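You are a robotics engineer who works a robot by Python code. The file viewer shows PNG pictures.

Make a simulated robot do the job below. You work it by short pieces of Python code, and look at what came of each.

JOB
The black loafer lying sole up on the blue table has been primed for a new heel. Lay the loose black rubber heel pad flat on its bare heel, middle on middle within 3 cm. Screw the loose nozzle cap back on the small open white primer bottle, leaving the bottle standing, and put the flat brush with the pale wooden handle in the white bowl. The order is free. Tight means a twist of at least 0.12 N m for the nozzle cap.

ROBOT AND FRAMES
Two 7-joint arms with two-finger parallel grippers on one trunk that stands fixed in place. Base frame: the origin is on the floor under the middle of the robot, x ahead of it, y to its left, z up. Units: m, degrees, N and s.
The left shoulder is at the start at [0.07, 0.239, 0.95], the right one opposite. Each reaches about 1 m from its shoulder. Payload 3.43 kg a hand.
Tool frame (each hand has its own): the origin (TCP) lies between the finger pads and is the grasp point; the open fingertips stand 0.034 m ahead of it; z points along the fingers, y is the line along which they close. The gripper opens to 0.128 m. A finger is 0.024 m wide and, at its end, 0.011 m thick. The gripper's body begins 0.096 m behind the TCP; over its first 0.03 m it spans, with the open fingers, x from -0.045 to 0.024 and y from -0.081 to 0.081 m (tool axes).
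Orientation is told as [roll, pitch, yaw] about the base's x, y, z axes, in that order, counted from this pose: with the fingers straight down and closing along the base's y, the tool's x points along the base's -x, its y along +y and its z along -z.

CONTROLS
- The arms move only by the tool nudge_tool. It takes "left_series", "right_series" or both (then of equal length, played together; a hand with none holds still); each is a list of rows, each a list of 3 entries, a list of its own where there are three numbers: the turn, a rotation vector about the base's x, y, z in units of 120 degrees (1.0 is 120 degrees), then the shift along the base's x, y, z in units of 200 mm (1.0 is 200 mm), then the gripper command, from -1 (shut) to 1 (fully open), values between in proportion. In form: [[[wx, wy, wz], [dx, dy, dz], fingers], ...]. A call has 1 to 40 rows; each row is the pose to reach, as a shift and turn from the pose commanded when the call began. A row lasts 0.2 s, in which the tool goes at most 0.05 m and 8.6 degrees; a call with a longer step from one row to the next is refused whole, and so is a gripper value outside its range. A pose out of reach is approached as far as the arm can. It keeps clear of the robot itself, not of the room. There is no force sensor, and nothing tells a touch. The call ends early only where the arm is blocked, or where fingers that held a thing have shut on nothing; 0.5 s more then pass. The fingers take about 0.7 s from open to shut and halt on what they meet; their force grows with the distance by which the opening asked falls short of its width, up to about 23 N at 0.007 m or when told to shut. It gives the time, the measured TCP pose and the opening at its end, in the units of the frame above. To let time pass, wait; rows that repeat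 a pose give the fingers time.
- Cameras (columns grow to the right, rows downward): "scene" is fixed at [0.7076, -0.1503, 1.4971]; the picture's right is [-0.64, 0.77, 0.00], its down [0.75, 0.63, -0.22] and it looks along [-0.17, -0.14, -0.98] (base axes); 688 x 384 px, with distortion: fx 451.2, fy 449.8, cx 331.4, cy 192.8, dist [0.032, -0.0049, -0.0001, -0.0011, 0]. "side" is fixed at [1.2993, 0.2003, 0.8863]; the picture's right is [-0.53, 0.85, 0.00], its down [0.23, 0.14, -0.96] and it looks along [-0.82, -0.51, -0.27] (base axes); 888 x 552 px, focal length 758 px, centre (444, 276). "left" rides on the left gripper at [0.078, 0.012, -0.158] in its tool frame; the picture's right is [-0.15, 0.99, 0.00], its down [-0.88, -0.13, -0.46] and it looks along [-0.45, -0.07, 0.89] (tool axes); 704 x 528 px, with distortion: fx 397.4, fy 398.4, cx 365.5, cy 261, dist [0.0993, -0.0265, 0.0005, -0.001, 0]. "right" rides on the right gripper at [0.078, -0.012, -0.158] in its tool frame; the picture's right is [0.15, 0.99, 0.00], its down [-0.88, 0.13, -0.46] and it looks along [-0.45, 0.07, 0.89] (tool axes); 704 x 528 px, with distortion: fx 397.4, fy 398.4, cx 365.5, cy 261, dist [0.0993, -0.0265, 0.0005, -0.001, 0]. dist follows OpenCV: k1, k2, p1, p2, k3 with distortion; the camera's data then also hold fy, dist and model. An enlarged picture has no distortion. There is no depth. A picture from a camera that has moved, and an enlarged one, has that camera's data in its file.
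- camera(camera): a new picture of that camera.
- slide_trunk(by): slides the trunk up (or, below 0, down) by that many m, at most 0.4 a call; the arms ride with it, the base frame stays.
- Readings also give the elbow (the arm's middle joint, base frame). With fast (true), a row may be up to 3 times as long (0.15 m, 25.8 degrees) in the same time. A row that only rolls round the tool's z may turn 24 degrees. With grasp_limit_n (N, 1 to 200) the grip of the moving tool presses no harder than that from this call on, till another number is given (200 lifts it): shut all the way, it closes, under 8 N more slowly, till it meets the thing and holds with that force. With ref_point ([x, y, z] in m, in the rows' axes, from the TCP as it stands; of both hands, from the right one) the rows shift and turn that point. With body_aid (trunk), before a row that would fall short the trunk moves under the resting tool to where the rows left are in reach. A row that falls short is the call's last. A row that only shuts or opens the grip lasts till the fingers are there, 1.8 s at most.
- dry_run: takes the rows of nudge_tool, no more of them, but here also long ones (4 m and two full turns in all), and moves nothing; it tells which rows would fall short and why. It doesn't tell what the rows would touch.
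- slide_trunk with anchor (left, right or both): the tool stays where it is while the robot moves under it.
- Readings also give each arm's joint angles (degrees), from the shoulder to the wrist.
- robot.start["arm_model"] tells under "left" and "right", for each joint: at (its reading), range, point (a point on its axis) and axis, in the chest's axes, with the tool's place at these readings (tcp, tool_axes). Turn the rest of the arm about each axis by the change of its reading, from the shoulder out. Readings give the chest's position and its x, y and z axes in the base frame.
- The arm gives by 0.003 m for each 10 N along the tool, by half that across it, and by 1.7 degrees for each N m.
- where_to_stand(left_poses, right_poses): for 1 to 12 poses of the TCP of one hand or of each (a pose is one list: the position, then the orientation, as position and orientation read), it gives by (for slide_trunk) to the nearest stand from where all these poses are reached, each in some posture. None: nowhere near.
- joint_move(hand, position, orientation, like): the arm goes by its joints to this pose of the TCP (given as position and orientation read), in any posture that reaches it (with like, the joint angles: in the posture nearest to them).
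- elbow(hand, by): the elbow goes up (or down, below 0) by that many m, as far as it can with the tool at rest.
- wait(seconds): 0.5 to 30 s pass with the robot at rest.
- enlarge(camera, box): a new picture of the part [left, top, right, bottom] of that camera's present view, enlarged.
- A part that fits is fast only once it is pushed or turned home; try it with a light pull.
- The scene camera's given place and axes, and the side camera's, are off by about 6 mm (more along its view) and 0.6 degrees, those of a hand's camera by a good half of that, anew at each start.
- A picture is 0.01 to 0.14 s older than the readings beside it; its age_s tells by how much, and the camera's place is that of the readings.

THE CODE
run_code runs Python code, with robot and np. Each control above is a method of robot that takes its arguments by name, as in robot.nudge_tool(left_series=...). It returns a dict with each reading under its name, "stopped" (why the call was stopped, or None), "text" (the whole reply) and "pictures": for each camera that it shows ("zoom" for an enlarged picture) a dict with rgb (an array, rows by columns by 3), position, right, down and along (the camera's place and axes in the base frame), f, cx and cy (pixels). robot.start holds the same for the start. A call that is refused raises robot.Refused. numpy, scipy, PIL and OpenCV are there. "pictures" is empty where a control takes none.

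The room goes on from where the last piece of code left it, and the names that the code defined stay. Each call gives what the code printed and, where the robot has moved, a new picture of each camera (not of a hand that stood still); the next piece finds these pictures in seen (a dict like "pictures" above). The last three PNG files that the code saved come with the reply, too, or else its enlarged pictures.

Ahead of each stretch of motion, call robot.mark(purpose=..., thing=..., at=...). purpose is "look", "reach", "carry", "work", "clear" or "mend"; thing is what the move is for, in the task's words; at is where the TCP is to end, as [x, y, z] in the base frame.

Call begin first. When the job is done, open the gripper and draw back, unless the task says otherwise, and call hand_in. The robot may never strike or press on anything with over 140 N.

Request:
begin()

```text
The code runs in /workdir/runs/start0.
clock: 0.0
left_position: [0.7193, 0.0642, 0.8724]
left_orientation: [0.1, 0.0, 0.0]
left_finger_gap: 0.1279
left_joint angles: [91.1, 9.8, -62.0, 63.3, 77.3, -115.4, 50.8]
left_elbow: [0.4971, 0.2844, 0.976]
right_position: [0.4222, -0.4401, 0.8285]
right_orientation: [0.1, 0.2, 0.0]
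right_finger_gap: 0.1282
right_joint angles: [65.1, 75.2, -39.2, 125.2, 100.5, -115.1, 49.5]
right_elbow: [0.1971, -0.6486, 0.9179]
trunk travel left (down, up): [-0.43, 0.51]
chest position: [0.0042, -0.0013, 0.9506]
chest axes: [[1.0, 0.0, -0.004], [0.0, 1.0, 0.0017], [0.004, -0.0017, 1.0]]
at 0 s; pictures: scene, right, left, side
```

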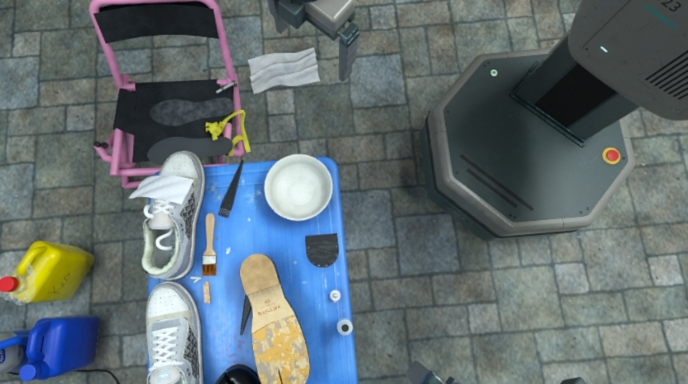

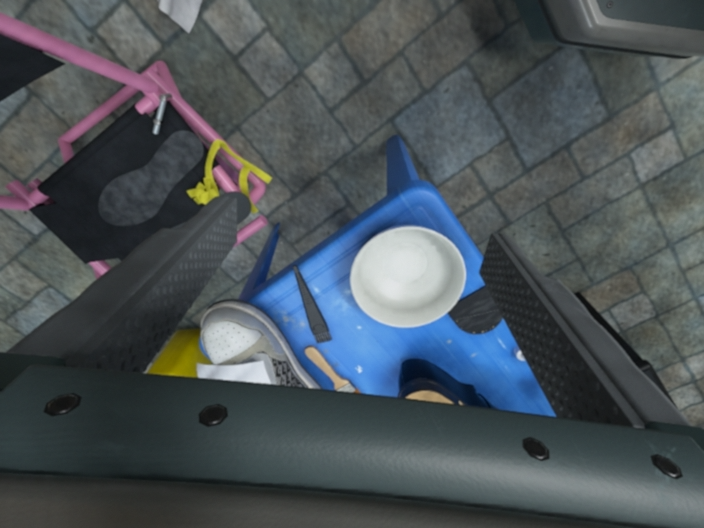

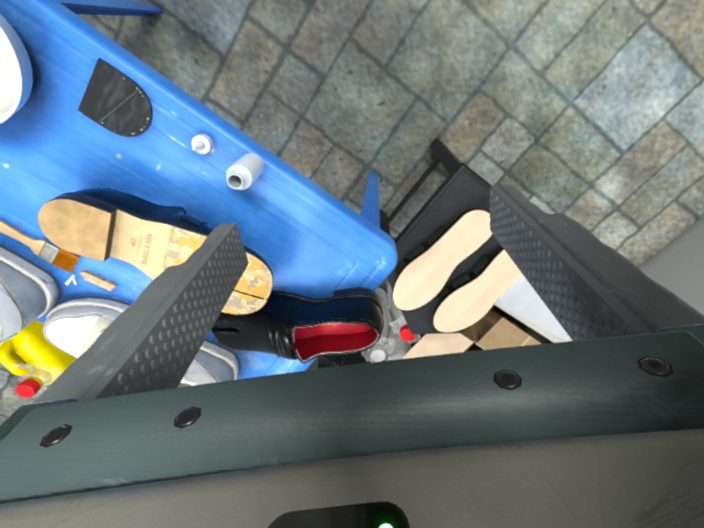

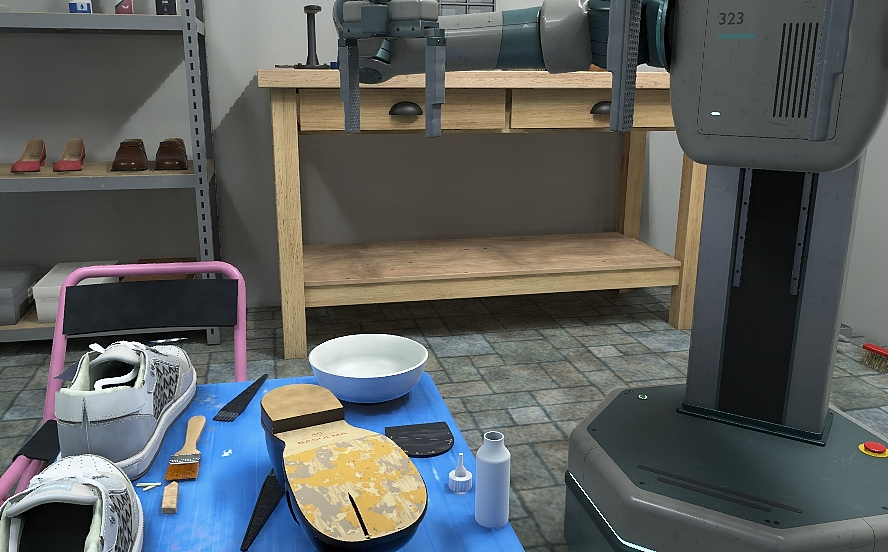

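```python
import cv2, json
from PIL import Image
S=robot.start
print(S.keys())
for k,p in S['pictures'].items():
    print(k,{a:b for a,b in p.items() if a!='rgb'})
print(S['arm_model'])
print(S['text'])
Z={}
def zoom(cam,box,name):
    r=robot.enlarge(camera=cam,box=box)
    p=r['pictures']['zoom']; Z[name]=p
    print(name,p['rgb'].shape,{a:b for a,b in p.items() if a!='rgb'})
    return p
zoom('scene',[230,210,380,360],'sc1')
zoom('side',[370,400,530,540],'si1')
zoom('left',[160,110,280,210],'l1')
```

```text
dict_keys(['stopped', 'text', 'clock', 'left_position', 'left_orientation', 'left_finger_gap', 'left_joint angles', 'left_elbow', 'right_position', 'right_orientation', 'right_finger_gap', 'right_joint angles', 'right_elbow', 'trunk travel left (down, up)', 'chest position', 'chest axes', 'pictures', 'arm_model'])
scene {'position': array([ 0.7076, -0.1503,  1.4971]), 'right': array([-0.6416,  0.7671,  0.    ]), 'down': array([ 0.7487,  0.6262, -0.2177]), 'along': array([-0.167 , -0.1397, -0.976 ]), 'f': 451.2, 'cx': 331.4, 'cy': 192.8, 'fy': 449.8, 'dist': array([ 0.032 , -0.0049, -0.0001, -0.0011,  0.    ]), 'model': 'radial', 'age_s': 0.112}
right {'position': array([ 0.3445, -0.4535,  0.9866]), 'right': array([-0.1468,  0.9891,  0.0012]), 'down': array([0.8807, 0.1301, 0.4555]), 'along': array([ 0.4504,  0.0679, -0.8902]), 'f': 397.4, 'cx': 365.5, 'cy': 261.0, 'fy': 398.4, 'dist': array([ 0.0993, -0.0265,  0.0005, -0.001 ,  0.    ]), 'model': 'radial', 'age_s': 0.123}
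left {'position': array([0.6412, 0.0759, 1.0318]), 'right': array([0.147 , 0.9891, 0.0016]), 'down': array([ 0.8814, -0.1316,  0.4536]), 'along': array([ 0.4488, -0.0653, -0.8912]), 'f': 397.4, 'cx': 365.5, 'cy': 261.0, 'fy': 398.4, 'dist': array([ 0.0993, -0.0265,  0.0005, -0.001 ,  0.    ]), 'model': 'radial', 'age_s': 0.118}
side {'position': array([1.2993, 0.2003, 0.8863]), 'right': array([-0.5317,  0.8469,  0.    ]), 'down': array([ 0.2276,  0.1429, -0.9632]), 'along': array([-0.8157, -0.5122, -0.2688]), 'f': 758.3, 'cx': 444.0, 'cy': 276.0, 'age_s': 0.108}
{'left': {'at': [91.07, 9.84, -61.97, 63.26, 77.35, -115.39, 50.78], 'range': [[-66.0, 170.0], [-23.0, 147.0], [-147.0, 147.0], [2.0, 144.0], [-164.0, 164.0], [-115.0, 115.0], [-172.0, 172.0]], 'point': [[0.0662, 0.1649, 0.0003], [0.0662, 0.241, 0.0002], [0.1928, 0.263, 0.0031], [0.4928, 0.2859, 0.0252], [0.5807, 0.2283, 0.0656], [0.7107, 0.0683, 0.1649], [0.7111, 0.0682, 0.1099]], 'axis': [[0.0, -1.0, 0.0017], [-0.0227, 0.0017, 0.9997], [-0.985, -0.1709, -0.0221], [0.1003, -0.4644, -0.8799], [-0.5683, 0.6992, -0.4338], [-0.7749, -0.6321, -0.0036], [-0.0064, 0.0021, 1.0]], 'slides': [False, False, False, False, False, False, False], 'tcp': [0.7123, 0.0678, -0.0711], 'tool_axes': [[-1.0, 0.0002, -0.0064], [0.0002, 1.0, -0.0021], [0.0064, -0.0021, -1.0]]}, 'right': {'at': [65.08, 75.24, -39.23, 125.18, 100.54, -115.12, 49.46], 'range': [[-66.0, 170.0], [-23.0, 147.0], [-147.0, 147.0], [2.0, 144.0], [-164.0, 164.0], [-115.0, 115.0], [-172.0, 172.0]], 'point': [[0.0662, -0.1617, 0.0009], [0.0662, -0.2378, 0.001], [0.096, -0.3621, -0.0124], [0.1941, -0.6469, -0.0293], [0.2799, -0.5954, 0.0223], [0.4138, -0.4375, 0.12], [0.4142, -0.4377, 0.065]], 'axis': [[0.0, -1.0, 0.0017], [-0.4177, -0.0015, -0.9086], [0.2316, -0.9672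, -0.1048], [-0.4164, -0.1959, 0.8878], [0.5851, 0.6896, 0.4267], [0.7603, -0.6496, 0.0072], [0.007, -0.003, -1.0]], 'slides': [False, False, False, False, False, False, False], 'tcp': [0.4154, -0.4382, -0.116], 'tool_axes': [[-1.0, -0.0006, -0.007], [-0.0006, 1.0, -0.003], [0.007, -0.003, -1.0]]}}
clock: 0.0
left_position: [0.7193, 0.0642, 0.8724]
left_orientation: [0.1, 0.0, 0.0]
left_finger_gap: 0.1279
left_joint angles: [91.1, 9.8, -62.0, 63.3, 77.3, -115.4, 50.8]
left_elbow: [0.4971, 0.2844, 0.976]
right_position: [0.4222, -0.4401, 0.8285]
right_orientation: [0.1, 0.2, 0.0]
right_finger_gap: 0.1282
right_joint angles: [65.1, 75.2, -39.2, 125.2, 100.5, -115.1, 49.5]
right_elbow: [0.1971, -0.6486, 0.9179]
trunk travel left (down, up): [-0.43, 0.51]
chest position: [0.0042, -0.0013, 0.9506]
chest axes: [[1.0, 0.0, -0.004], [0.0, 1.0, 0.0017], [0.004, -0.0017, 1.0]]
sc1 (382, 688, 3) {'position': array([ 0.7076, -0.1503,  1.4971]), 'right': array([-0.6416,  0.7671,  0.    ]), 'down': array([ 0.7487,  0.6262, -0.2177]), 'along': array([-0.167 , -0.1397, -0.976 ]), 'f': 1151.9, 'cx': 411.0, 'cy': -44.1, 'age_s': 0.112}
si1 (552, 888, 3) {'position': array([1.2993, 0.2003, 0.8863]), 'right': array([-0.5317,  0.8469,  0.    ]), 'down': array([ 0.2276,  0.1429, -0.9632]), 'along': array([-0.8157, -0.5122, -0.2688]), 'f': 2989.9, 'cx': 420.3, 'cy': -488.9, 'age_s': 0.108}
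l1 (525, 704, 3) {'position': array([0.6412, 0.0759, 1.0318]), 'right': array([0.147 , 0.9891, 0.0016]), 'down': array([ 0.8814, -0.1316,  0.4536]), 'along': array([ 0.4488, -0.0653, -0.8912]), 'f': 2118.7, 'cx': 1109.6, 'cy': 789.4, 'age_s': 0.118}
at 0 s; pictures: 002_zoom.png, 003_zoom.png, 004_zoom.png
```

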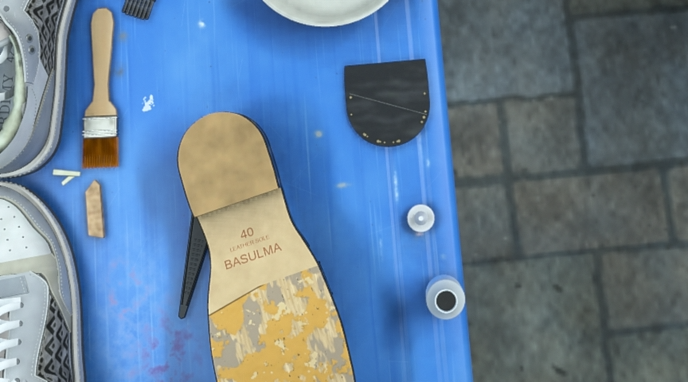

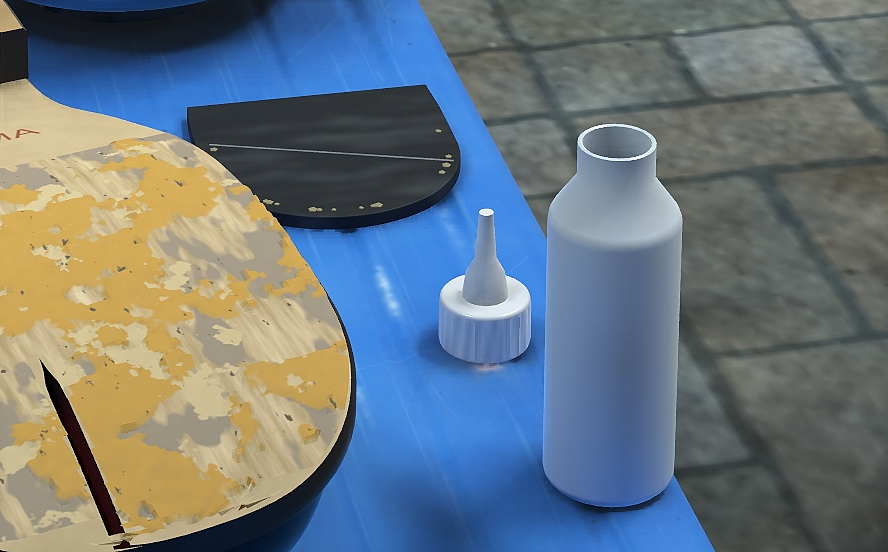

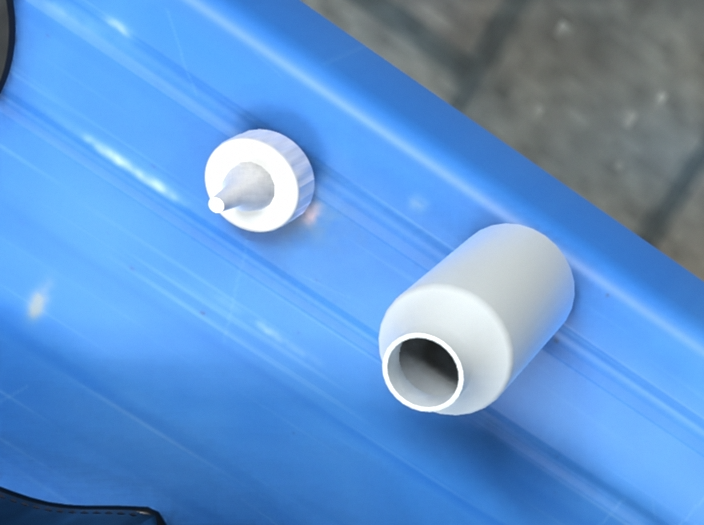

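```python
zoom('left',[20,40,180,160],'l2')
zoom('left',[0,170,173,300],'l3')
zoom('side',[130,365,370,525],'si2')
```

```text
l2 (525, 704, 3) {'position': array([0.6412, 0.0759, 1.0318]), 'right': array([0.147 , 0.9891, 0.0016]), 'down': array([ 0.8814, -0.1316,  0.4536]), 'along': array([ 0.4488, -0.0653, -0.8912]), 'f': 1791.4, 'cx': 1487.0, 'cy': 953.9, 'age_s': 0.118}
l3 (525, 704, 3) {'position': array([0.6412, 0.0759, 1.0318]), 'right': array([0.147 , 0.9891, 0.0016]), 'down': array([ 0.8814, -0.1316,  0.4536]), 'along': array([ 0.4488, -0.0653, -0.8912]), 'f': 1647.9, 'cx': 1433.3, 'cy': 367.0, 'age_s': 0.118}
si2 (552, 888, 3) {'position': array([1.2993, 0.2003, 0.8863]), 'right': array([-0.5317,  0.8469,  0.    ]), 'down': array([ 0.2276,  0.1429, -0.9632]), 'along': array([-0.8157, -0.5122, -0.2688]), 'f': 2616.1, 'cx': 1113.3, 'cy': -307.1, 'age_s': 0.108}
at 0 s; pictures: 005_zoom.png, 006_zoom.png, 007_zoom.png
```

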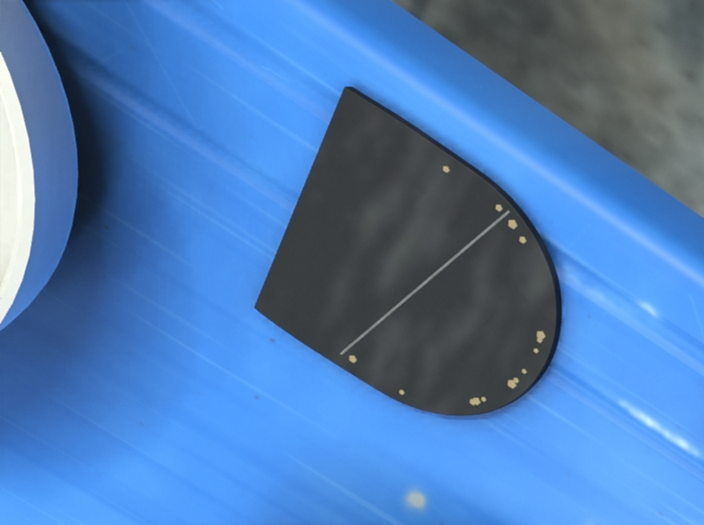

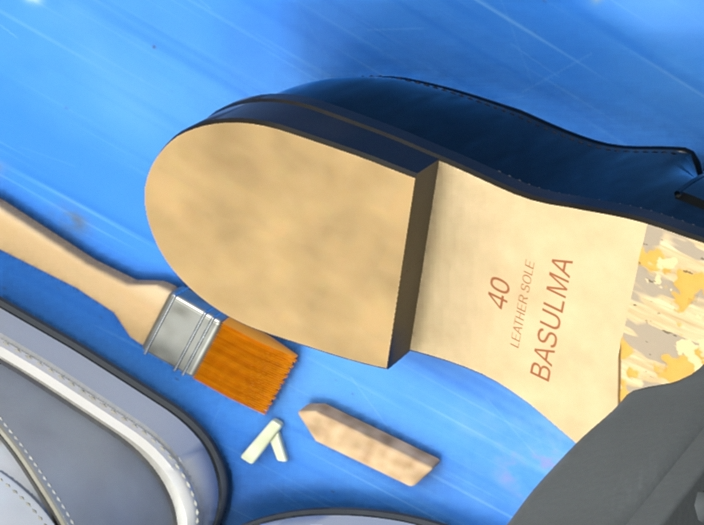

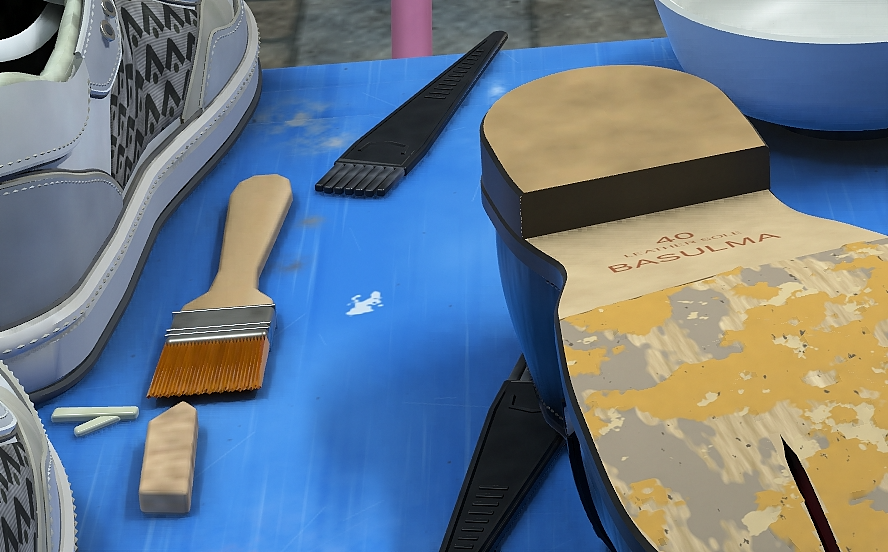

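```python
zoom('right',[290,215,550,410],'r1')
zoom('side',[280,320,480,470],'si3')
zoom('scene',[290,225,375,345],'sc2')
```

```text
r1 (525, 704, 3) {'position': array([ 0.3445, -0.4535,  0.9866]), 'right': array([-0.1468,  0.9891,  0.0012]), 'down': array([0.8807, 0.1301, 0.4555]), 'along': array([ 0.4504,  0.0679, -0.8902]), 'f': 1084.9, 'cx': 207.3, 'cy': 124.9, 'age_s': 0.123}
si3 (552, 888, 3) {'position': array([1.2993, 0.2003, 0.8863]), 'right': array([-0.5317,  0.8469,  0.    ]), 'down': array([ 0.2276,  0.1429, -0.9632]), 'along': array([-0.8157, -0.5122, -0.2688]), 'f': 2790.6, 'cx': 679.5, 'cy': -161.9, 'age_s': 0.108}
sc2 (382, 688, 3) {'position': array([ 0.7076, -0.1503,  1.4971]), 'right': array([-0.6416,  0.7671,  0.    ]), 'down': array([ 0.7487,  0.6262, -0.2177]), 'along': array([-0.167 , -0.1397, -0.976 ]), 'f': 1438.5, 'cx': 340.2, 'cy': -103.1, 'age_s': 0.112}
at 0 s; pictures: 008_zoom.png, 009_zoom.png, 010_zoom.png
```

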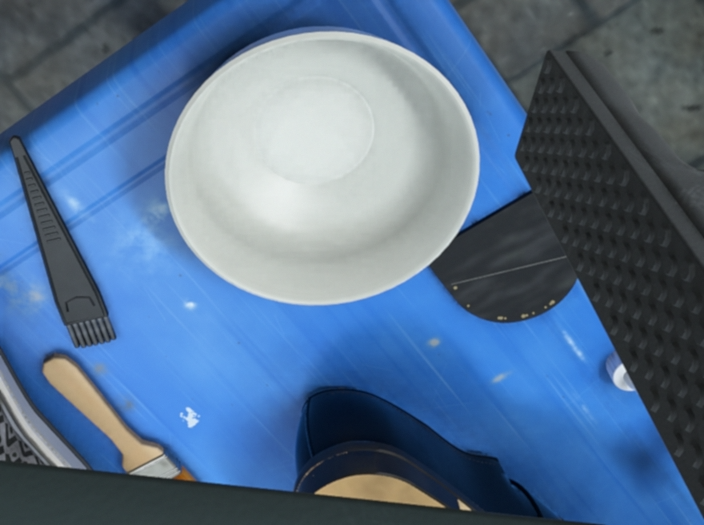

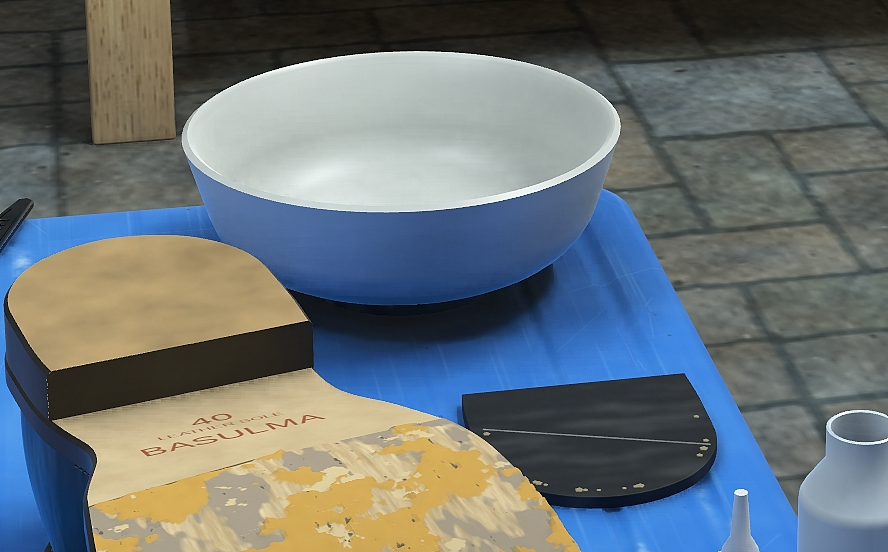

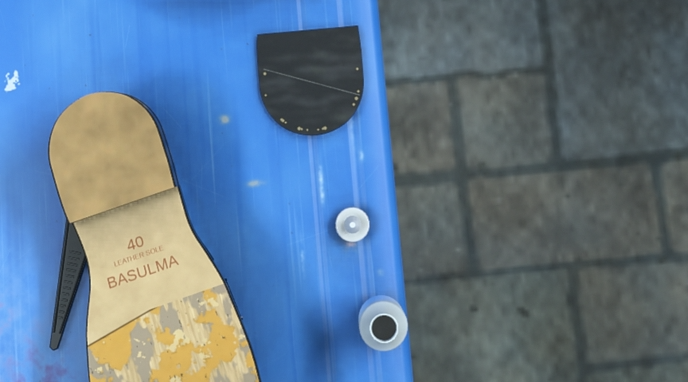

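```python
from scipy.spatial.transform import Rotation as Rot
from scipy.optimize import least_squares
np.set_printoptions(precision=4,suppress=True,linewidth=150)
camof={'sc1':'scene','sc2':'scene','si1':'side','si2':'side','si3':'side','l1':'left','l2':'left','l3':'left','r1':'right'}
obs={
'padA':{'sc1':(425,59),'sc2':(358,26),'si1':(426,85),'si3':(684,374),'l2':(347,87)},
'padB':{'sc1':(345,66),'sc2':(257,34),'si1':(187,107),'si3':(462,394),'l2':(255,306)},
'captip':{'sc2':(352,225),'si1':(486,212),'l1':(216,205),'si3':(741,492)},
'mouth':{'sc2':(383.5,327.5),'si1':(617,142),'l1':(423,372)},
'heel1':{'sc2':(174,187),'si2':(768,146),'l3':(415,177),'si3':(310,321)},
'heel2':{'sc2':(70,222),'si2':(523,193),'l3':(388,367),'si3':(50,371)},
'line1':{'sc2':(264,69),'si1':(209,144),'l2':(341,354),'r1':(451,282)},
'line2':{'sc2':(360,94),'si1':(453,160),'l2':(509,211)},
'dot1':{'sc2':(301,129),'si1':(315,209),'l2':(475,401),'r1':(502,318)},
'dot2':{'sc2':(323,129),'si1':(377,205),'l2':(540,336),'r1':(552,303)},
'splat':{'sc1':(148,103),'si2':(365,303),'r1':(190,417)},
'bbtip':{'si2':(501,33),'r1':(15,139)},
'hend':{'sc1':(102,9),'si2':(265,177),'r1':(50,357)},
'br1':{'sc1':(83,167),'si2':(148,396),'l3':(265,413)},
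'br2':{'sc1':(119,166),'si2':(262,388),'l3':(298,355)},
'fer1':{'sc1':(83,117),'si2':(172,312),'l3':(144,346),'r1':(127,474)},
'fer2':{'sc1':(117,116),'si2':(274,305),'l3':(176,289),'r1':(164,453)},
'wood':{'sc1':(95,181),'si2':(184,402),'l3':(300,413)},
'spot':{'sc1':(319,134),'sc2':(224,119),'l2':(415,499),'r1':(434,342)},
}
del obs['dot1'],obs['dot2']
cams=['scene','side','left','right']
corr={c:np.zeros(6) for c in cams}
def campose(p,c,cr=None):
    cr=corr[c] if cr is None else cr
    R=np.array([p['right'],p['down'],p['along']]).T
    u,_,vt=np.linalg.svd(R);R=u@vt
    return np.array(p['position'])+R@cr[:3], R@Rot.from_rotvec(cr[3:]).as_matrix()
def proj(p,c,X,cr=None):
    t,R=campose(p,c,cr); v=(np.asarray(X)-t)@R
    x=v[...,0]/v[...,2];y=v[...,1]/v[...,2]
    if 'dist' in p:
        k1,k2,p1,p2,k3=p['dist'];r2=x*x+y*y;s=1+k1*r2+k2*r2*r2
        x,y=x*s+2*p1*x*y+p2*(r2+2*x*x),y*s+p1*(r2+2*y*y)+2*p2*x*y
    return np.stack([p['f']*x+p['cx'],p.get('fy',p['f'])*y+p['cy']],-1)
def ray(p,c,uv):
    t,R=campose(p,c)
    if 'dist' in p:
        K=np.array([[p['f'],0,p['cx']],[0,p['fy'],p['cy']],[0,0,1]])
        x,y=cv2.undistortPoints(np.array([[uv]],float),K,np.array(p['dist']))[0,0]
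    else: x,y=(uv[0]-p['cx'])/p['f'],(uv[1]-p['cy'])/p['f']
    d=R@np.array([x,y,1.]);return t,d/np.linalg.norm(d)
def onz(p,c,uv,z):
    t,d=ray(p,c,uv);return t+d*(z-t[2])/d[2]
def tri(o):
    A=np.zeros((3,3));b=np.zeros(3)
    for n,uv in o.items():
        t,d=ray(Z[n],camof[n],uv);M=np.eye(3)-np.outer(d,d);A+=M;b+=M@t
    return np.linalg.solve(A,b)
def BA(verbose=True):
    names=list(obs)
    x0=np.concatenate([corr[c] for c in cams]+[tri(obs[n]) for n in names])
    def f(x):
        r=[]
        for i,c in enumerate(cams):
            s=1 if i<2 else .55
            r+=list(x[6*i:6*i+3]/(np.array([.004,.004,.007])*s))+list(x[6*i+3:6*i+6]/(np.radians(.4)*s))
        for j,n in enumerate(names):
            X=x[24+3*j:27+3*j]
            for im,uv in obs[n].items():
                i=cams.index(camof[im]);r+=list((proj(Z[im],camof[im],X,x[6*i:6*i+6])-uv)/1.5)
        return np.array(r)
    s=least_squares(f,x0)
    for i,c in enumerate(cams): corr[c]=s.x[6*i:6*i+6]; print(c,corr[c][:3],np.degrees(corr[c][3:]))
    P={n:s.x[24+3*j:27+3*j] for j,n in enumerate(names)}
    if verbose:
      for n in names: print(n,P[n],{im:np.round(proj(Z[im],camof[im],P[n])-uv,1).tolist() for im,uv in obs[n].items()})
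    return P
P=BA()
```

```text
scene [-0.0023  0.0006 -0.0019] [-0.0846 -0.6021 -0.0953]
side [-0.0022 -0.0016  0.0049] [ 0.0917 -0.0361 -0.2702]
left [0.0009 0.0002 0.0005] [-0.053   0.051  -0.1344]
right [ 0.0006 -0.0009  0.    ] [0.1103 0.0186 0.0794]
padA [ 0.608  -0.2342  0.4843] {'sc1': [0.0, 0.1], 'sc2': [-0.3, -0.2], 'si1': [-0.4, 0.1], 'si3': [0.5, -0.2], 'l2': [0.1, -0.0]}
padB [ 0.6582 -0.2849  0.4847] {'sc1': [-0.5, -0.4], 'sc2': [0.1, -0.1], 'si1': [0.3, -0.1], 'si3': [0.1, 0.2], 'l2': [-0.1, 0.3]}
captip [ 0.7155 -0.149   0.5172] {'sc2': [0.1, -0.3], 'si1': [0.0, -0.2], 'l1': [0.2, 0.0], 'si3': [-0.2, 0.1]}
mouth [ 0.7504 -0.0938  0.5671] {'sc2': [0.3, 0.3], 'si1': [0.4, 0.3], 'l1': [-0.6, 0.3]}
heel1 [ 0.7701 -0.2509  0.563 ] {'sc2': [0.8, -0.4], 'si2': [-1.3, -0.7], 'l3': [1.2, -0.8], 'si3': [-0.2, -0.3]}
heel2 [ 0.8299 -0.287   0.5633] {'sc2': [-0.1, 0.6], 'si2': [0.3, -0.0], 'l3': [-0.8, 0.3], 'si3': [0.2, 0.5]}
line1 [ 0.6742 -0.2655  0.4852] {'sc2': [-0.8, -0.2], 'si1': [-0.1, -0.1], 'l2': [0.4, -0.7], 'r1': [-0.2, 0.6]}
line2 [ 0.6444 -0.2021  0.485 ] {'sc2': [-0.7, 0.6], 'si1': [0.0, -0.0], 'l2': [-0.0, -0.3]}
splat [ 0.7947 -0.3959  0.4818] {'sc1': [0.2, 0.3], 'si2': [-0.3, -0.2], 'r1': [0.3, -0.5]}
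bbtip [ 0.6189 -0.5126  0.4839] {'si2': [-0.6, -0.3], 'r1': [0.8, -0.5]}
hend [ 0.7585 -0.4836  0.4868] {'sc1': [0.8, -0.8], 'si2': [0.5, 0.5], 'r1': [-0.9, 1.2]}
br1 [ 0.8722 -0.4005  0.4862] {'sc1': [-0.6, 1.1], 'si2': [-0.3, -0.3], 'l3': [0.1, -0.8]}
br2 [ 0.851  -0.3771  0.4858] {'sc1': [-0.1, 0.7], 'si2': [-0.9, -0.8], 'l3': [0.8, -1.2]}
fer1 [ 0.8393 -0.4298  0.4889] {'sc1': [0.2, -0.3], 'si2': [1.7, 0.8], 'l3': [-0.5, 2.0], 'r1': [-1.5, -0.4]}
fer2 [ 0.8194 -0.4078  0.4884] {'sc1': [0.4, -0.5], 'si2': [0.8, 1.4], 'l3': [-1.6, 1.5], 'r1': [1.2, -0.3]}
wood [ 0.8726 -0.384   0.4898] {'sc1': [-0.3, -0.3], 'si2': [-0.7, -0.8], 'l3': [1.0, -0.9]}
spot [ 0.718  -0.2636  0.4822] {'sc1': [-0.6, -0.3], 'sc2': [0.6, -0.1], 'l2': [-0.0, 0.4], 'r1': [0.3, -0.4]}
at 0 s; pictures: none, as the robot has not moved
```

```python
zoom('side',[420,425,540,530],'si4'); camof['si4']='side'
zoom('side',[375,410,475,500],'si5'); camof['si5']='side'
zoom('scene',[135,140,345,300],'sc3'); camof['sc3']='scene'
```

```text
si4 (552, 888, 3) {'position': array([1.2993, 0.2003, 0.8863]), 'right': array([-0.5317,  0.8469,  0.    ]), 'down': array([ 0.2276,  0.1429, -0.9632]), 'along': array([-0.8157, -0.5122, -0.2688]), 'f': 3986.5, 'cx': 254.7, 'cy': -783.3, 'age_s': 0.108}
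si5 (552, 888, 3) {'position': array([1.2993, 0.2003, 0.8863]), 'right': array([-0.5317,  0.8469,  0.    ]), 'down': array([ 0.2276,  0.1429, -0.9632]), 'along': array([-0.8157, -0.5122, -0.2688]), 'f': 4650.9, 'cx': 560.5, 'cy': -821.9, 'age_s': 0.108}
sc3 (382, 688, 3) {'position': array([ 0.7076, -0.1503,  1.4971]), 'right': array([-0.6416,  0.7671,  0.    ]), 'down': array([ 0.7487,  0.6262, -0.2177]), 'along': array([-0.167 , -0.1397, -0.976 ]), 'f': 1076.3, 'cx': 560.2, 'cy': 126.1, 'age_s': 0.112}
at 0 s; pictures: 011_zoom.png, 012_zoom.png, 013_zoom.png
```

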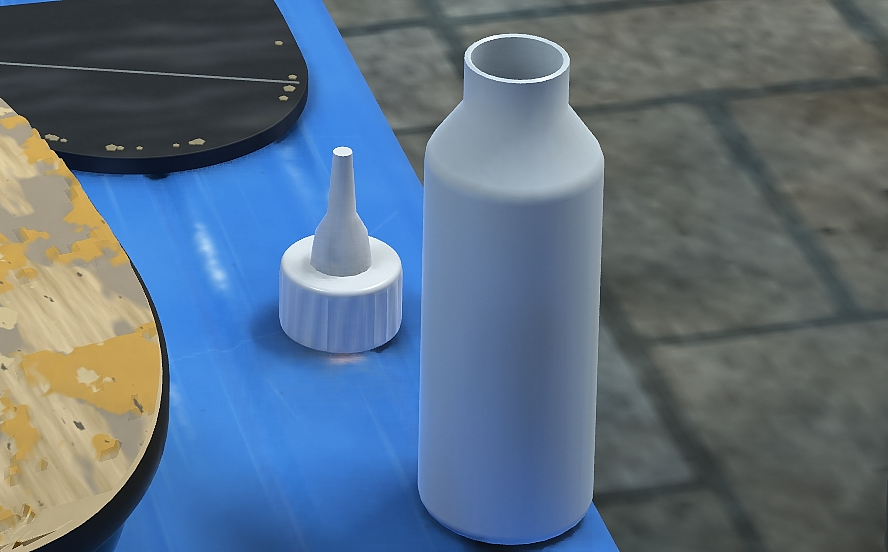

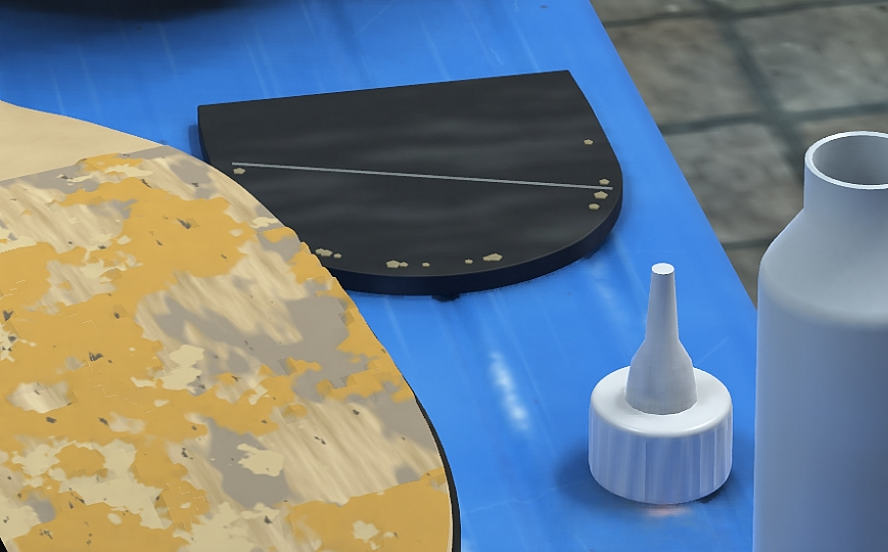

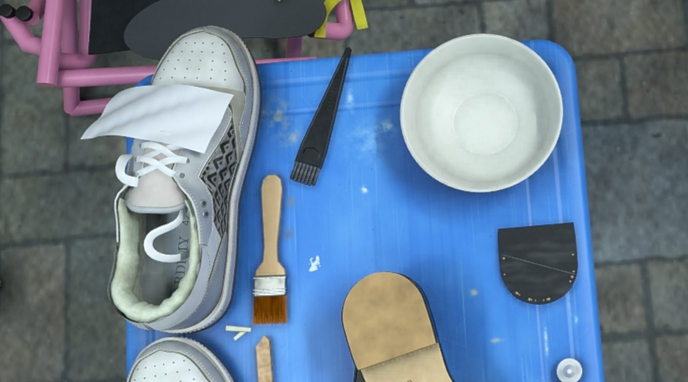

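```python
def circ(c,r,z,n=360):
    a=np.linspace(0,2*np.pi,n);return np.c_[c[0]+r*np.cos(a),c[1]+r*np.sin(a),np.full(n,z)]
def ext(im,c,r,z):
    u=proj(Z[im],camof[im],circ(c,r,z));return np.round([u[:,0].min(),u[:,0].max(),u[:,1].min(),u[:,1].max()],1)
cap=P['captip'];bot=P['mouth']
for r,z in[(.0121,.48),(.0121,.481),(.0121,.493),(.0115,.494),(.006,.494)]:print('cap',r,z,ext('si4',cap,r,z),ext('l1',cap,r,z))
for r,z in[(.0092,.567),(.0092,.559),(.016,.547),(.016,.544),(.016,.483),(.015,.48)]:print('bot',r,z,ext('si4',bot,r,z),ext('l1',bot,r,z))
# bowl
def fb(x):
    def e(im):
        u=proj(Z[im],camof[im],circ(x[:2],x[3],x[2]));return np.array([u[:,0].min(),u[:,0].max(),u[:,1].min(),u[:,1].max()])
    return np.r_[e('sc3')-[400,563,34,192],e('si3')-[182,621,51,212],e('r1')-[165,480,31,305]]
s=least_squares(fb,[.57,-.35,.53,.07]);bowl=s.x;print('bowl',bowl,s.fun)
# pad outline
padpx=[(347,87),(400,121),(470,166),(505,197),(535,237),(552,280),(556,320),(548,357),(524,391),(492,411),(455,416),(420,409),(385,392),(320,350),(255,306)]
padO=np.array([onz(Z['l2'],'left',u,.4847) for u in padpx]);print(padO)
def cen(O):
    m=cv2.moments((O[:,:2]*1000).astype(np.float32));return np.array([m['m10'],m['m01']])/m['m00']/1000
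print('padc',cen(padO))
heelpx=[(415,177),(350,153),(280,129),(240,122),(205,125),(172,143),(150,175),(146,210),(158,250),(185,285),(230,316),(300,344),(388,367)]
heelsc=[(174,187),(163,145),(150,115),(130,97),(105,92),(80,98),(58,117),(49,145),(54,180),(70,222)]
heelsi=[(768,146),(745,116),(720,88),(690,73),(650,66),(600,67),(550,76),(510,92),(487,112),(484,130),(500,163),(523,193)]
import matplotlib; matplotlib.use('Agg'); import matplotlib.pyplot as plt
fig,ax=plt.subplots(1,3,figsize=(15,6))
for a,z in zip(ax,[.559,.563,.567]):
    for im,px in[('l3',heelpx),('sc2',heelsc),('si2',heelsi)]:
        O=np.array([onz(Z[im],camof[im],u,z) for u in px]);a.plot(O[:,0],O[:,1],'.-',label=im);print(z,im,cen(O))
    a.axis('equal');a.legend();a.grid()
plt.savefig('heel.png')
```

```text
cap 0.0121 0.48 [276.8 403.9 293.5 361.6] [222.5 319.2 125.4 222.7]
cap 0.0121 0.481 [276.8 404.  288.9 356.9] [221.  317.9 126.1 223.5]
cap 0.0121 0.493 [277.2 404.9 233.3 299.8] [203.  301.9 134.6 233.8]
cap 0.0115 0.494 [280.4 401.8 230.2 293.3] [204.  298.1 137.8 232.3]
cap 0.006 0.494 [309.4 372.8 245.  277.9] [226.5 275.7 160.8 210.1]
bot 0.0092 0.567 [463.5 571.7  33.8  84.6] [380.9 464.1 331.4 412.1]
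bot 0.0092 0.559 [462.6 570.5  75.8 127.6] [391.6 473.6 322.1 401.8]
bot 0.016 0.547 [421.7 608.5 119.3 211.9] [377.5 516.9 279.1 415.1]
bot 0.016 0.544 [421.4 608.  134.7 227.9] [381.4 520.1 275.9 411.3]
bot 0.016 0.483 [416.  598.3 440.7 545.4] [453.4 578.1 219.  342.6]
bot 0.015 0.48 [421.5 592.1 458.5 557.2] [460.5 576.8 220.4 335.8]
bowl [ 0.5894 -0.3602  0.5361  0.0747] [ 0.1983 -0.3487  0.2629  0.5347 -1.1571 -0.2769 -0.1907 -0.32    1.2507  0.4418 -0.4812 -0.9234]
[[ 0.608  -0.234   0.4847]
 [ 0.6182 -0.2231  0.4847]
 [ 0.6318 -0.2085  0.4847]
 [ 0.6409 -0.202   0.4847]
 [ 0.6521 -0.1977  0.4847]
 [ 0.6638 -0.1973  0.4847]
 [ 0.6744 -0.2002  0.4847]
 [ 0.6839 -0.2065  0.4847]
 [ 0.6921 -0.2171  0.4847]
 [ 0.6962 -0.2287  0.4847]
 [ 0.696  -0.2401  0.4847]
 [ 0.6926 -0.2496  0.4847]
 [ 0.6864 -0.2578  0.4847]
 [ 0.6724 -0.2716  0.4847]
 [ 0.6582 -0.2848  0.4847]]
padc [ 0.6568 -0.236 ]
Traceback (most recent call last):
  File "code6", line 23, in <module>
    import matplotlib; matplotlib.use('Agg'); import matplotlib.pyplot as plt
    ^^^^^^^^^^^^^^^^^
ModuleNotFoundError: No module named 'matplotlib'
at 0 s; pictures: none, as the robot has not moved
```

```python
def overlay(p,c,lines,fn=None,col=(255,0,0)):
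    im=p['rgb'].copy()
    for L in lines:
        u=proj(p,c,np.array(L));cv2.polylines(im,[np.round(u*16).astype(np.int32)],False,col,1,cv2.LINE_AA,4)
    if fn: Image.fromarray(im).save(fn)
    return im
for z in [.559,.563,.567]:
    for im,px in[('l3',heelpx),('sc2',heelsc),('si2',heelsi)]:
        O=np.array([onz(Z[im],camof[im],u,z) for u in px]);print(z,im,cen(O))
heelO=np.array([onz(Z['l3'],'left',u,.5632) for u in heelpx])
overlay(Z['si3'],'side',[heelO,padO,padO-[0,0,.004]],'a.png');overlay(Z['sc2'],'scene',[heelO,padO],'b.png')
for n,u in dict(hend=(272,175),hl=(262,195),hr=(282,195),nl=(264,250),nr=(277,250),shoeside1=(236,230),shoeside2=(233,290),shoeside3=(247,165),bb1=(291,178),bb2=(315,186),bend=(269,323)).items():print(n,onz(Z['sc3'],'scene',u,.487))
for n,u in dict(e1=(380,10),e2=(413,370)).items():print(n,onz(Z['sc2'],'scene',u,.475))
```

```text
0.559 l3 [ 0.7847 -0.3017]
0.559 sc2 [ 0.7836 -0.2984]
0.559 si2 [ 0.7758 -0.3041]
0.563 l3 [ 0.7835 -0.2985]
0.563 sc2 [ 0.7833 -0.2978]
0.563 si2 [ 0.7821 -0.298 ]
0.567 l3 [ 0.7823 -0.2953]
0.567 sc2 [ 0.783  -0.2972]
0.567 si2 [ 0.7885 -0.2919]
hend [ 0.7586 -0.4837  0.487 ]
hl [ 0.7788 -0.4777  0.487 ]
hr [ 0.7665 -0.4631  0.487 ]
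nl [ 0.8156 -0.4401  0.487 ]
nr [ 0.8077 -0.4308  0.487 ]
shoeside1 [ 0.8189 -0.4735  0.487 ]
shoeside2 [ 0.8614 -0.4366  0.487 ]
shoeside3 [ 0.767  -0.5088  0.487 ]
bb1 [ 0.749  -0.4678  0.487 ]
bb2 [ 0.7399 -0.4449  0.487 ]
bend [ 0.8617 -0.3899  0.487 ]
e1 [ 0.5881 -0.23    0.475 ]
e2 [ 0.7628 -0.0553  0.475 ]
at 0 s; pictures: a.png, b.png
```

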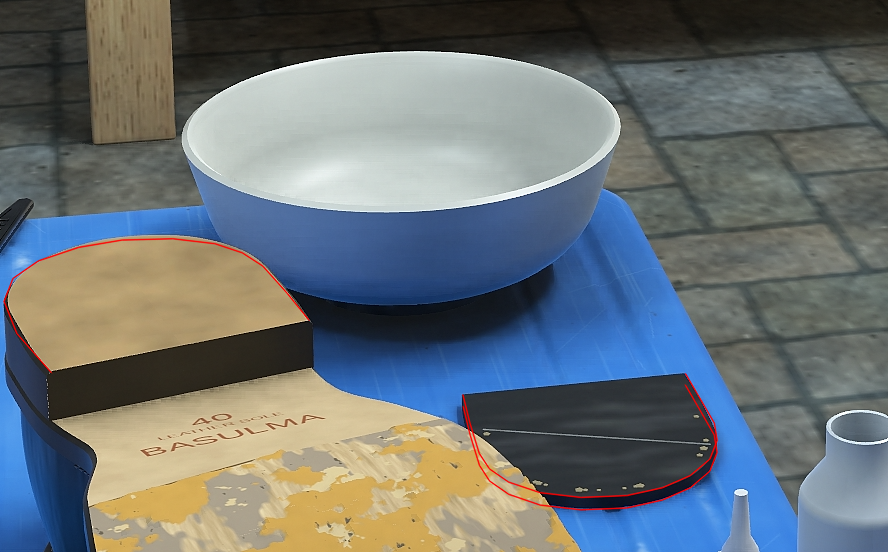

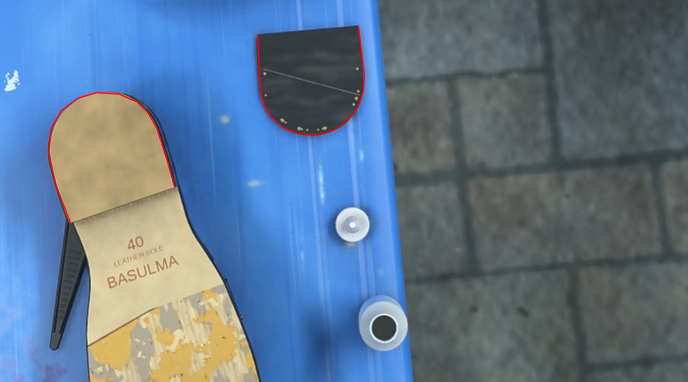

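```python
R0=np.diag([-1.,1,-1])
def Rof(rpy): return Rot.from_euler('xyz',rpy,degrees=True).as_matrix()@R0
def rpyof(R): return Rot.from_matrix(R@R0.T).as_euler('xyz',degrees=True)
def fingers(pos,rpy,gap):
    R=Rof(rpy);L=[]
    for s in(-1,1):
        y=s*gap/2
        L.append(np.array([[.012,y,-.06],[.012,y,.034],[-.012,y,.034],[-.012,y,-.06]])@R.T+pos)
        L.append(np.array([[.012,y,.034],[.012,y+s*.011,.034],[-.012,y+s*.011,.034],[-.012,y,.034]])@R.T+pos)
    return L
def fing(st,h): return fingers(np.array(st[h+'_position']),st[h+'_orientation'],st[h+'_finger_gap'])
p=zoom('side',[310,0,470,150],'si6');camof['si6']='side'
overlay(p,'side',fing(S,'right'),'a.png')
p=zoom('side',[590,10,860,170],'si7');camof['si7']='side'
overlay(p,'side',fing(S,'left'),'b.png')
Image.fromarray(np.hstack([overlay(S['pictures'][h],h,fing(S,h)) for h in('left','right')])).save('c.png')
```

```text
si6 (552, 888, 3) {'position': array([1.2993, 0.2003, 0.8863]), 'right': array([-0.5317,  0.8469,  0.    ]), 'down': array([ 0.2276,  0.1429, -0.9632]), 'along': array([-0.8157, -0.5122, -0.2688]), 'f': 2790.6, 'cx': 642.7, 'cy': 1015.7, 'age_s': 0.108}
si7 (552, 888, 3) {'position': array([1.2993, 0.2003, 0.8863]), 'right': array([-0.5317,  0.8469,  0.    ]), 'down': array([ 0.2276,  0.1429, -0.9632]), 'along': array([-0.8157, -0.5122, -0.2688]), 'f': 2494.0, 'cx': -480.2, 'cy': 887.7, 'age_s': 0.108}
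at 0 s; pictures: a.png, b.png, c.png
```

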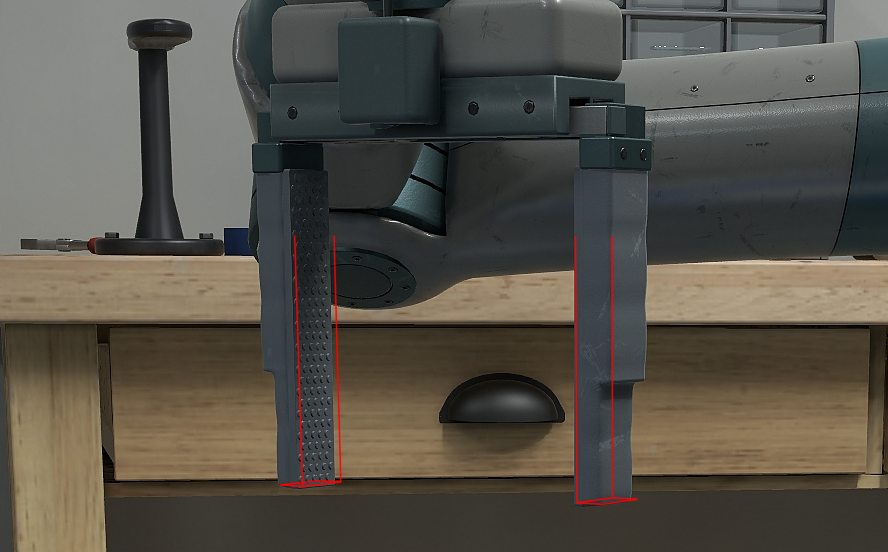

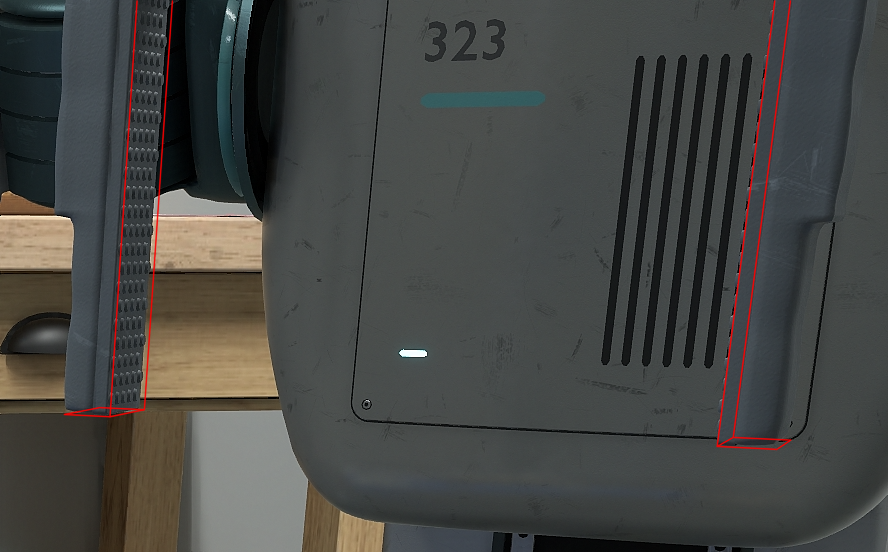

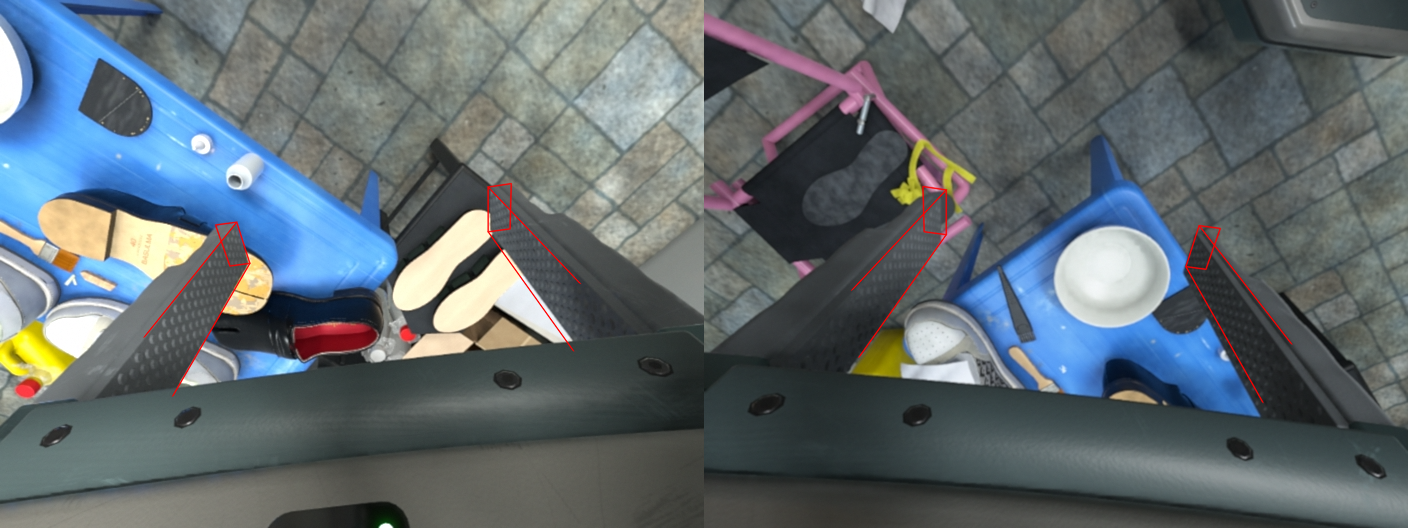

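```python
def Rz(a): return Rot.from_euler('z',a,degrees=True).as_matrix()
RL=Rof([0,-68,-38])
rp=[[*cap[:2],.518,0,0,175],[*bot[:2],.63,0,0,175],[*bot[:2],.595,0,0,0],[*bot[:2],.595,0,0,-135],[.652,-.241,.516,0,0,-135.3],[.783,-.298,.64,0,0,58.9],[.783,-.298,.6,0,0,58.9],[.79,-.455,.516,0,-15,42.3],[.79,-.455,.6,0,-15,42.3],[.59,-.36,.55,0,-15,42.3]]
lp=[[.735,-.082,.522,0,-68,-38],[.66,-.02,.56,0,-68,-38]]
print(robot.where_to_stand(left_poses=lp,right_poses=rp)['text'])
print(robot.where_to_stand(right_poses=[[.80,-.446,.516,0,0,42.3]])['text'])
print(robot.where_to_stand(right_poses=[[.81,-.437,.516,0,0,42.3]])['text'])
print(robot.where_to_stand(right_poses=rp[:7])['text'])
AM=S['arm_model']
for h in AM:
    pt=np.array(AM[h]['point']);print(np.linalg.norm(pt[3]-pt[1]),np.linalg.norm(pt[5]-pt[3]))
```

```text
by: -0.2
by: None
by: None
by: -0.1
0.42968426780602526 0.33815123835349176
0.4296967651728368 0.33824094962023743
at 0 s; pictures: scene, side
```

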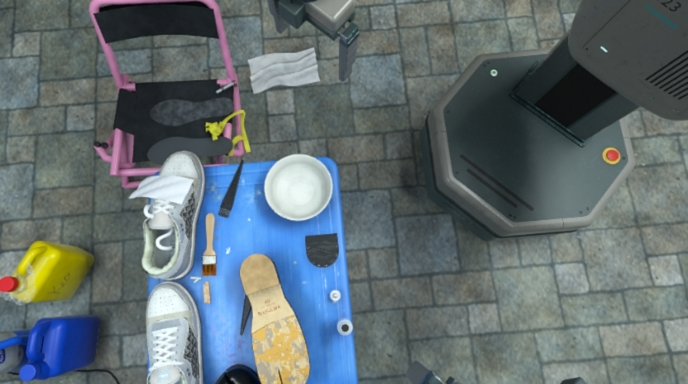

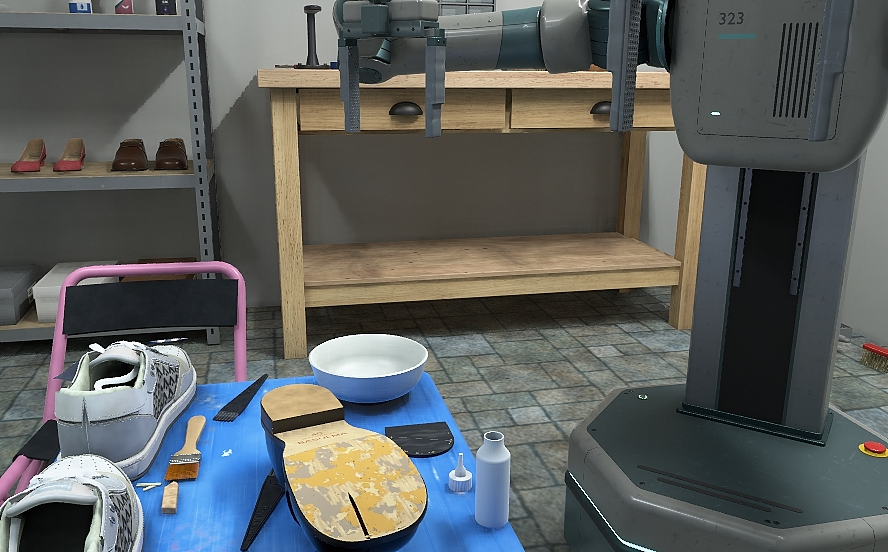

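```python
robot.mark(purpose='reach',thing='nozzle cap',at=[float(cap[0]),float(cap[1]),.519])
st=robot.slide_trunk(by=-0.18);print(st['text'])
def g(gap): return float(np.clip(gap/.128*2-1,-1,1))
cmd={h:dict(p=np.array(st[h+'_position']),R=Rof(st[h+'_orientation']),g=1.) for h in('left','right')}
def ease(n,a=.25):
    t=(np.arange(n)+.5)/n;v=np.minimum(1,np.minimum(t,1-t)/a);return np.cumsum(v)/v.sum()
def bez(pts,s):
    from math import comb
    pts=np.array(pts,float);n=len(pts)-1;t=np.linspace(0,1,400)[:,None]
    B=sum(comb(n,i)*t**i*(1-t)**(n-i)*pts[i] for i in range(n+1))
    L=np.r_[0,np.cumsum(np.linalg.norm(np.diff(B,axis=0),axis=1))]
    if L[-1]<1e-9: return np.repeat(pts[:1],len(s),0)
    return np.c_[[np.interp(s*L[-1],L,B[:,k]) for k in range(3)]].T
def path(h,n,p=None,via=(),R=None,rv=None,gap=None,a=.25):
    c=cmd[h];s=ease(n,a)
    p=c['p'] if p is None else np.array(p,float)
    if rv is None: rv=np.zeros(3) if R is None else Rot.from_matrix(R@c['R'].T).as_rotvec(degrees=True)
    g1=c['g'] if gap is None else g(gap)
    B=bez([c['p'],*via,p],s)
    return [[(np.array(rv)*k/120).tolist(),((b-c['p'])/.2).tolist(),float(c['g']+(g1-c['g'])*k)] for k,b in zip(s,B)]
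def go(left=None,right=None,**kw):
    global st
    a={}
    if left:a['left_series']=left
    if right:a['right_series']=right
    for v in a.values():
        for r in v: r[2]=float(np.clip(r[2],-1,1))
    st=robot.nudge_tool(**a,**kw)
    for h,rows in(('left',left),('right',right)):
        if rows:
            c=cmd[h];r=rows[-1];c['p']=c['p']+np.array(r[1])*.2;c['R']=Rot.from_rotvec(np.array(r[0])*120,degrees=True).as_matrix()@c['R'];c['g']=r[2]
            print(h,'cmd',c['p'],rpyof(c['R']))
    print(st['text']);print('stopped',st['stopped']);return st
zL=RL[:,2]
botG=np.array([bot[0],bot[1],.514])-zL*.016
preL=botG-zL*.125
print(botG,preL)
rowsL=path('left',24,p=preL,R=RL,gap=.07)
rowsR=path('right',24,p=[cap[0],cap[1],.575],via=[[.66,-.21,.66]],rv=[0,0,175],gap=.05)
print(robot.dry_run(left_series=rowsL,right_series=rowsR)['text'])
```

```text
clock: 2.8
left_position: [0.7192, 0.0664, 0.6934]
left_orientation: [0.1, 0.0, 0.0]
left_finger_gap: 0.1279
left_joint angles: [90.7, 9.7, -61.6, 63.2, 76.9, -115.5, 50.7]
left_elbow: [0.4963, 0.2843, 0.7951]
right_position: [0.4206, -0.4411, 0.6493]
right_orientation: [0.2, 0.2, 0.1]
right_finger_gap: 0.1282
right_joint angles: [63.8, 75.0, -38.1, 125.2, 100.2, -115.2, 49.4]
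right_elbow: [0.196, -0.6474, 0.7369]
trunk travel left (down, up): [-0.25, 0.69]
chest position: [0.0028, -0.0013, 0.7719]
chest axes: [[1.0, 0.0, -0.004], [0.0, 1.0, 0.0017], [0.004, -0.0017, 1.0]]
[ 0.7387 -0.0846  0.52  ] [ 0.6474 -0.0133  0.5668]
every row is in reach
at 3 s; pictures: scene, right, left, side
```

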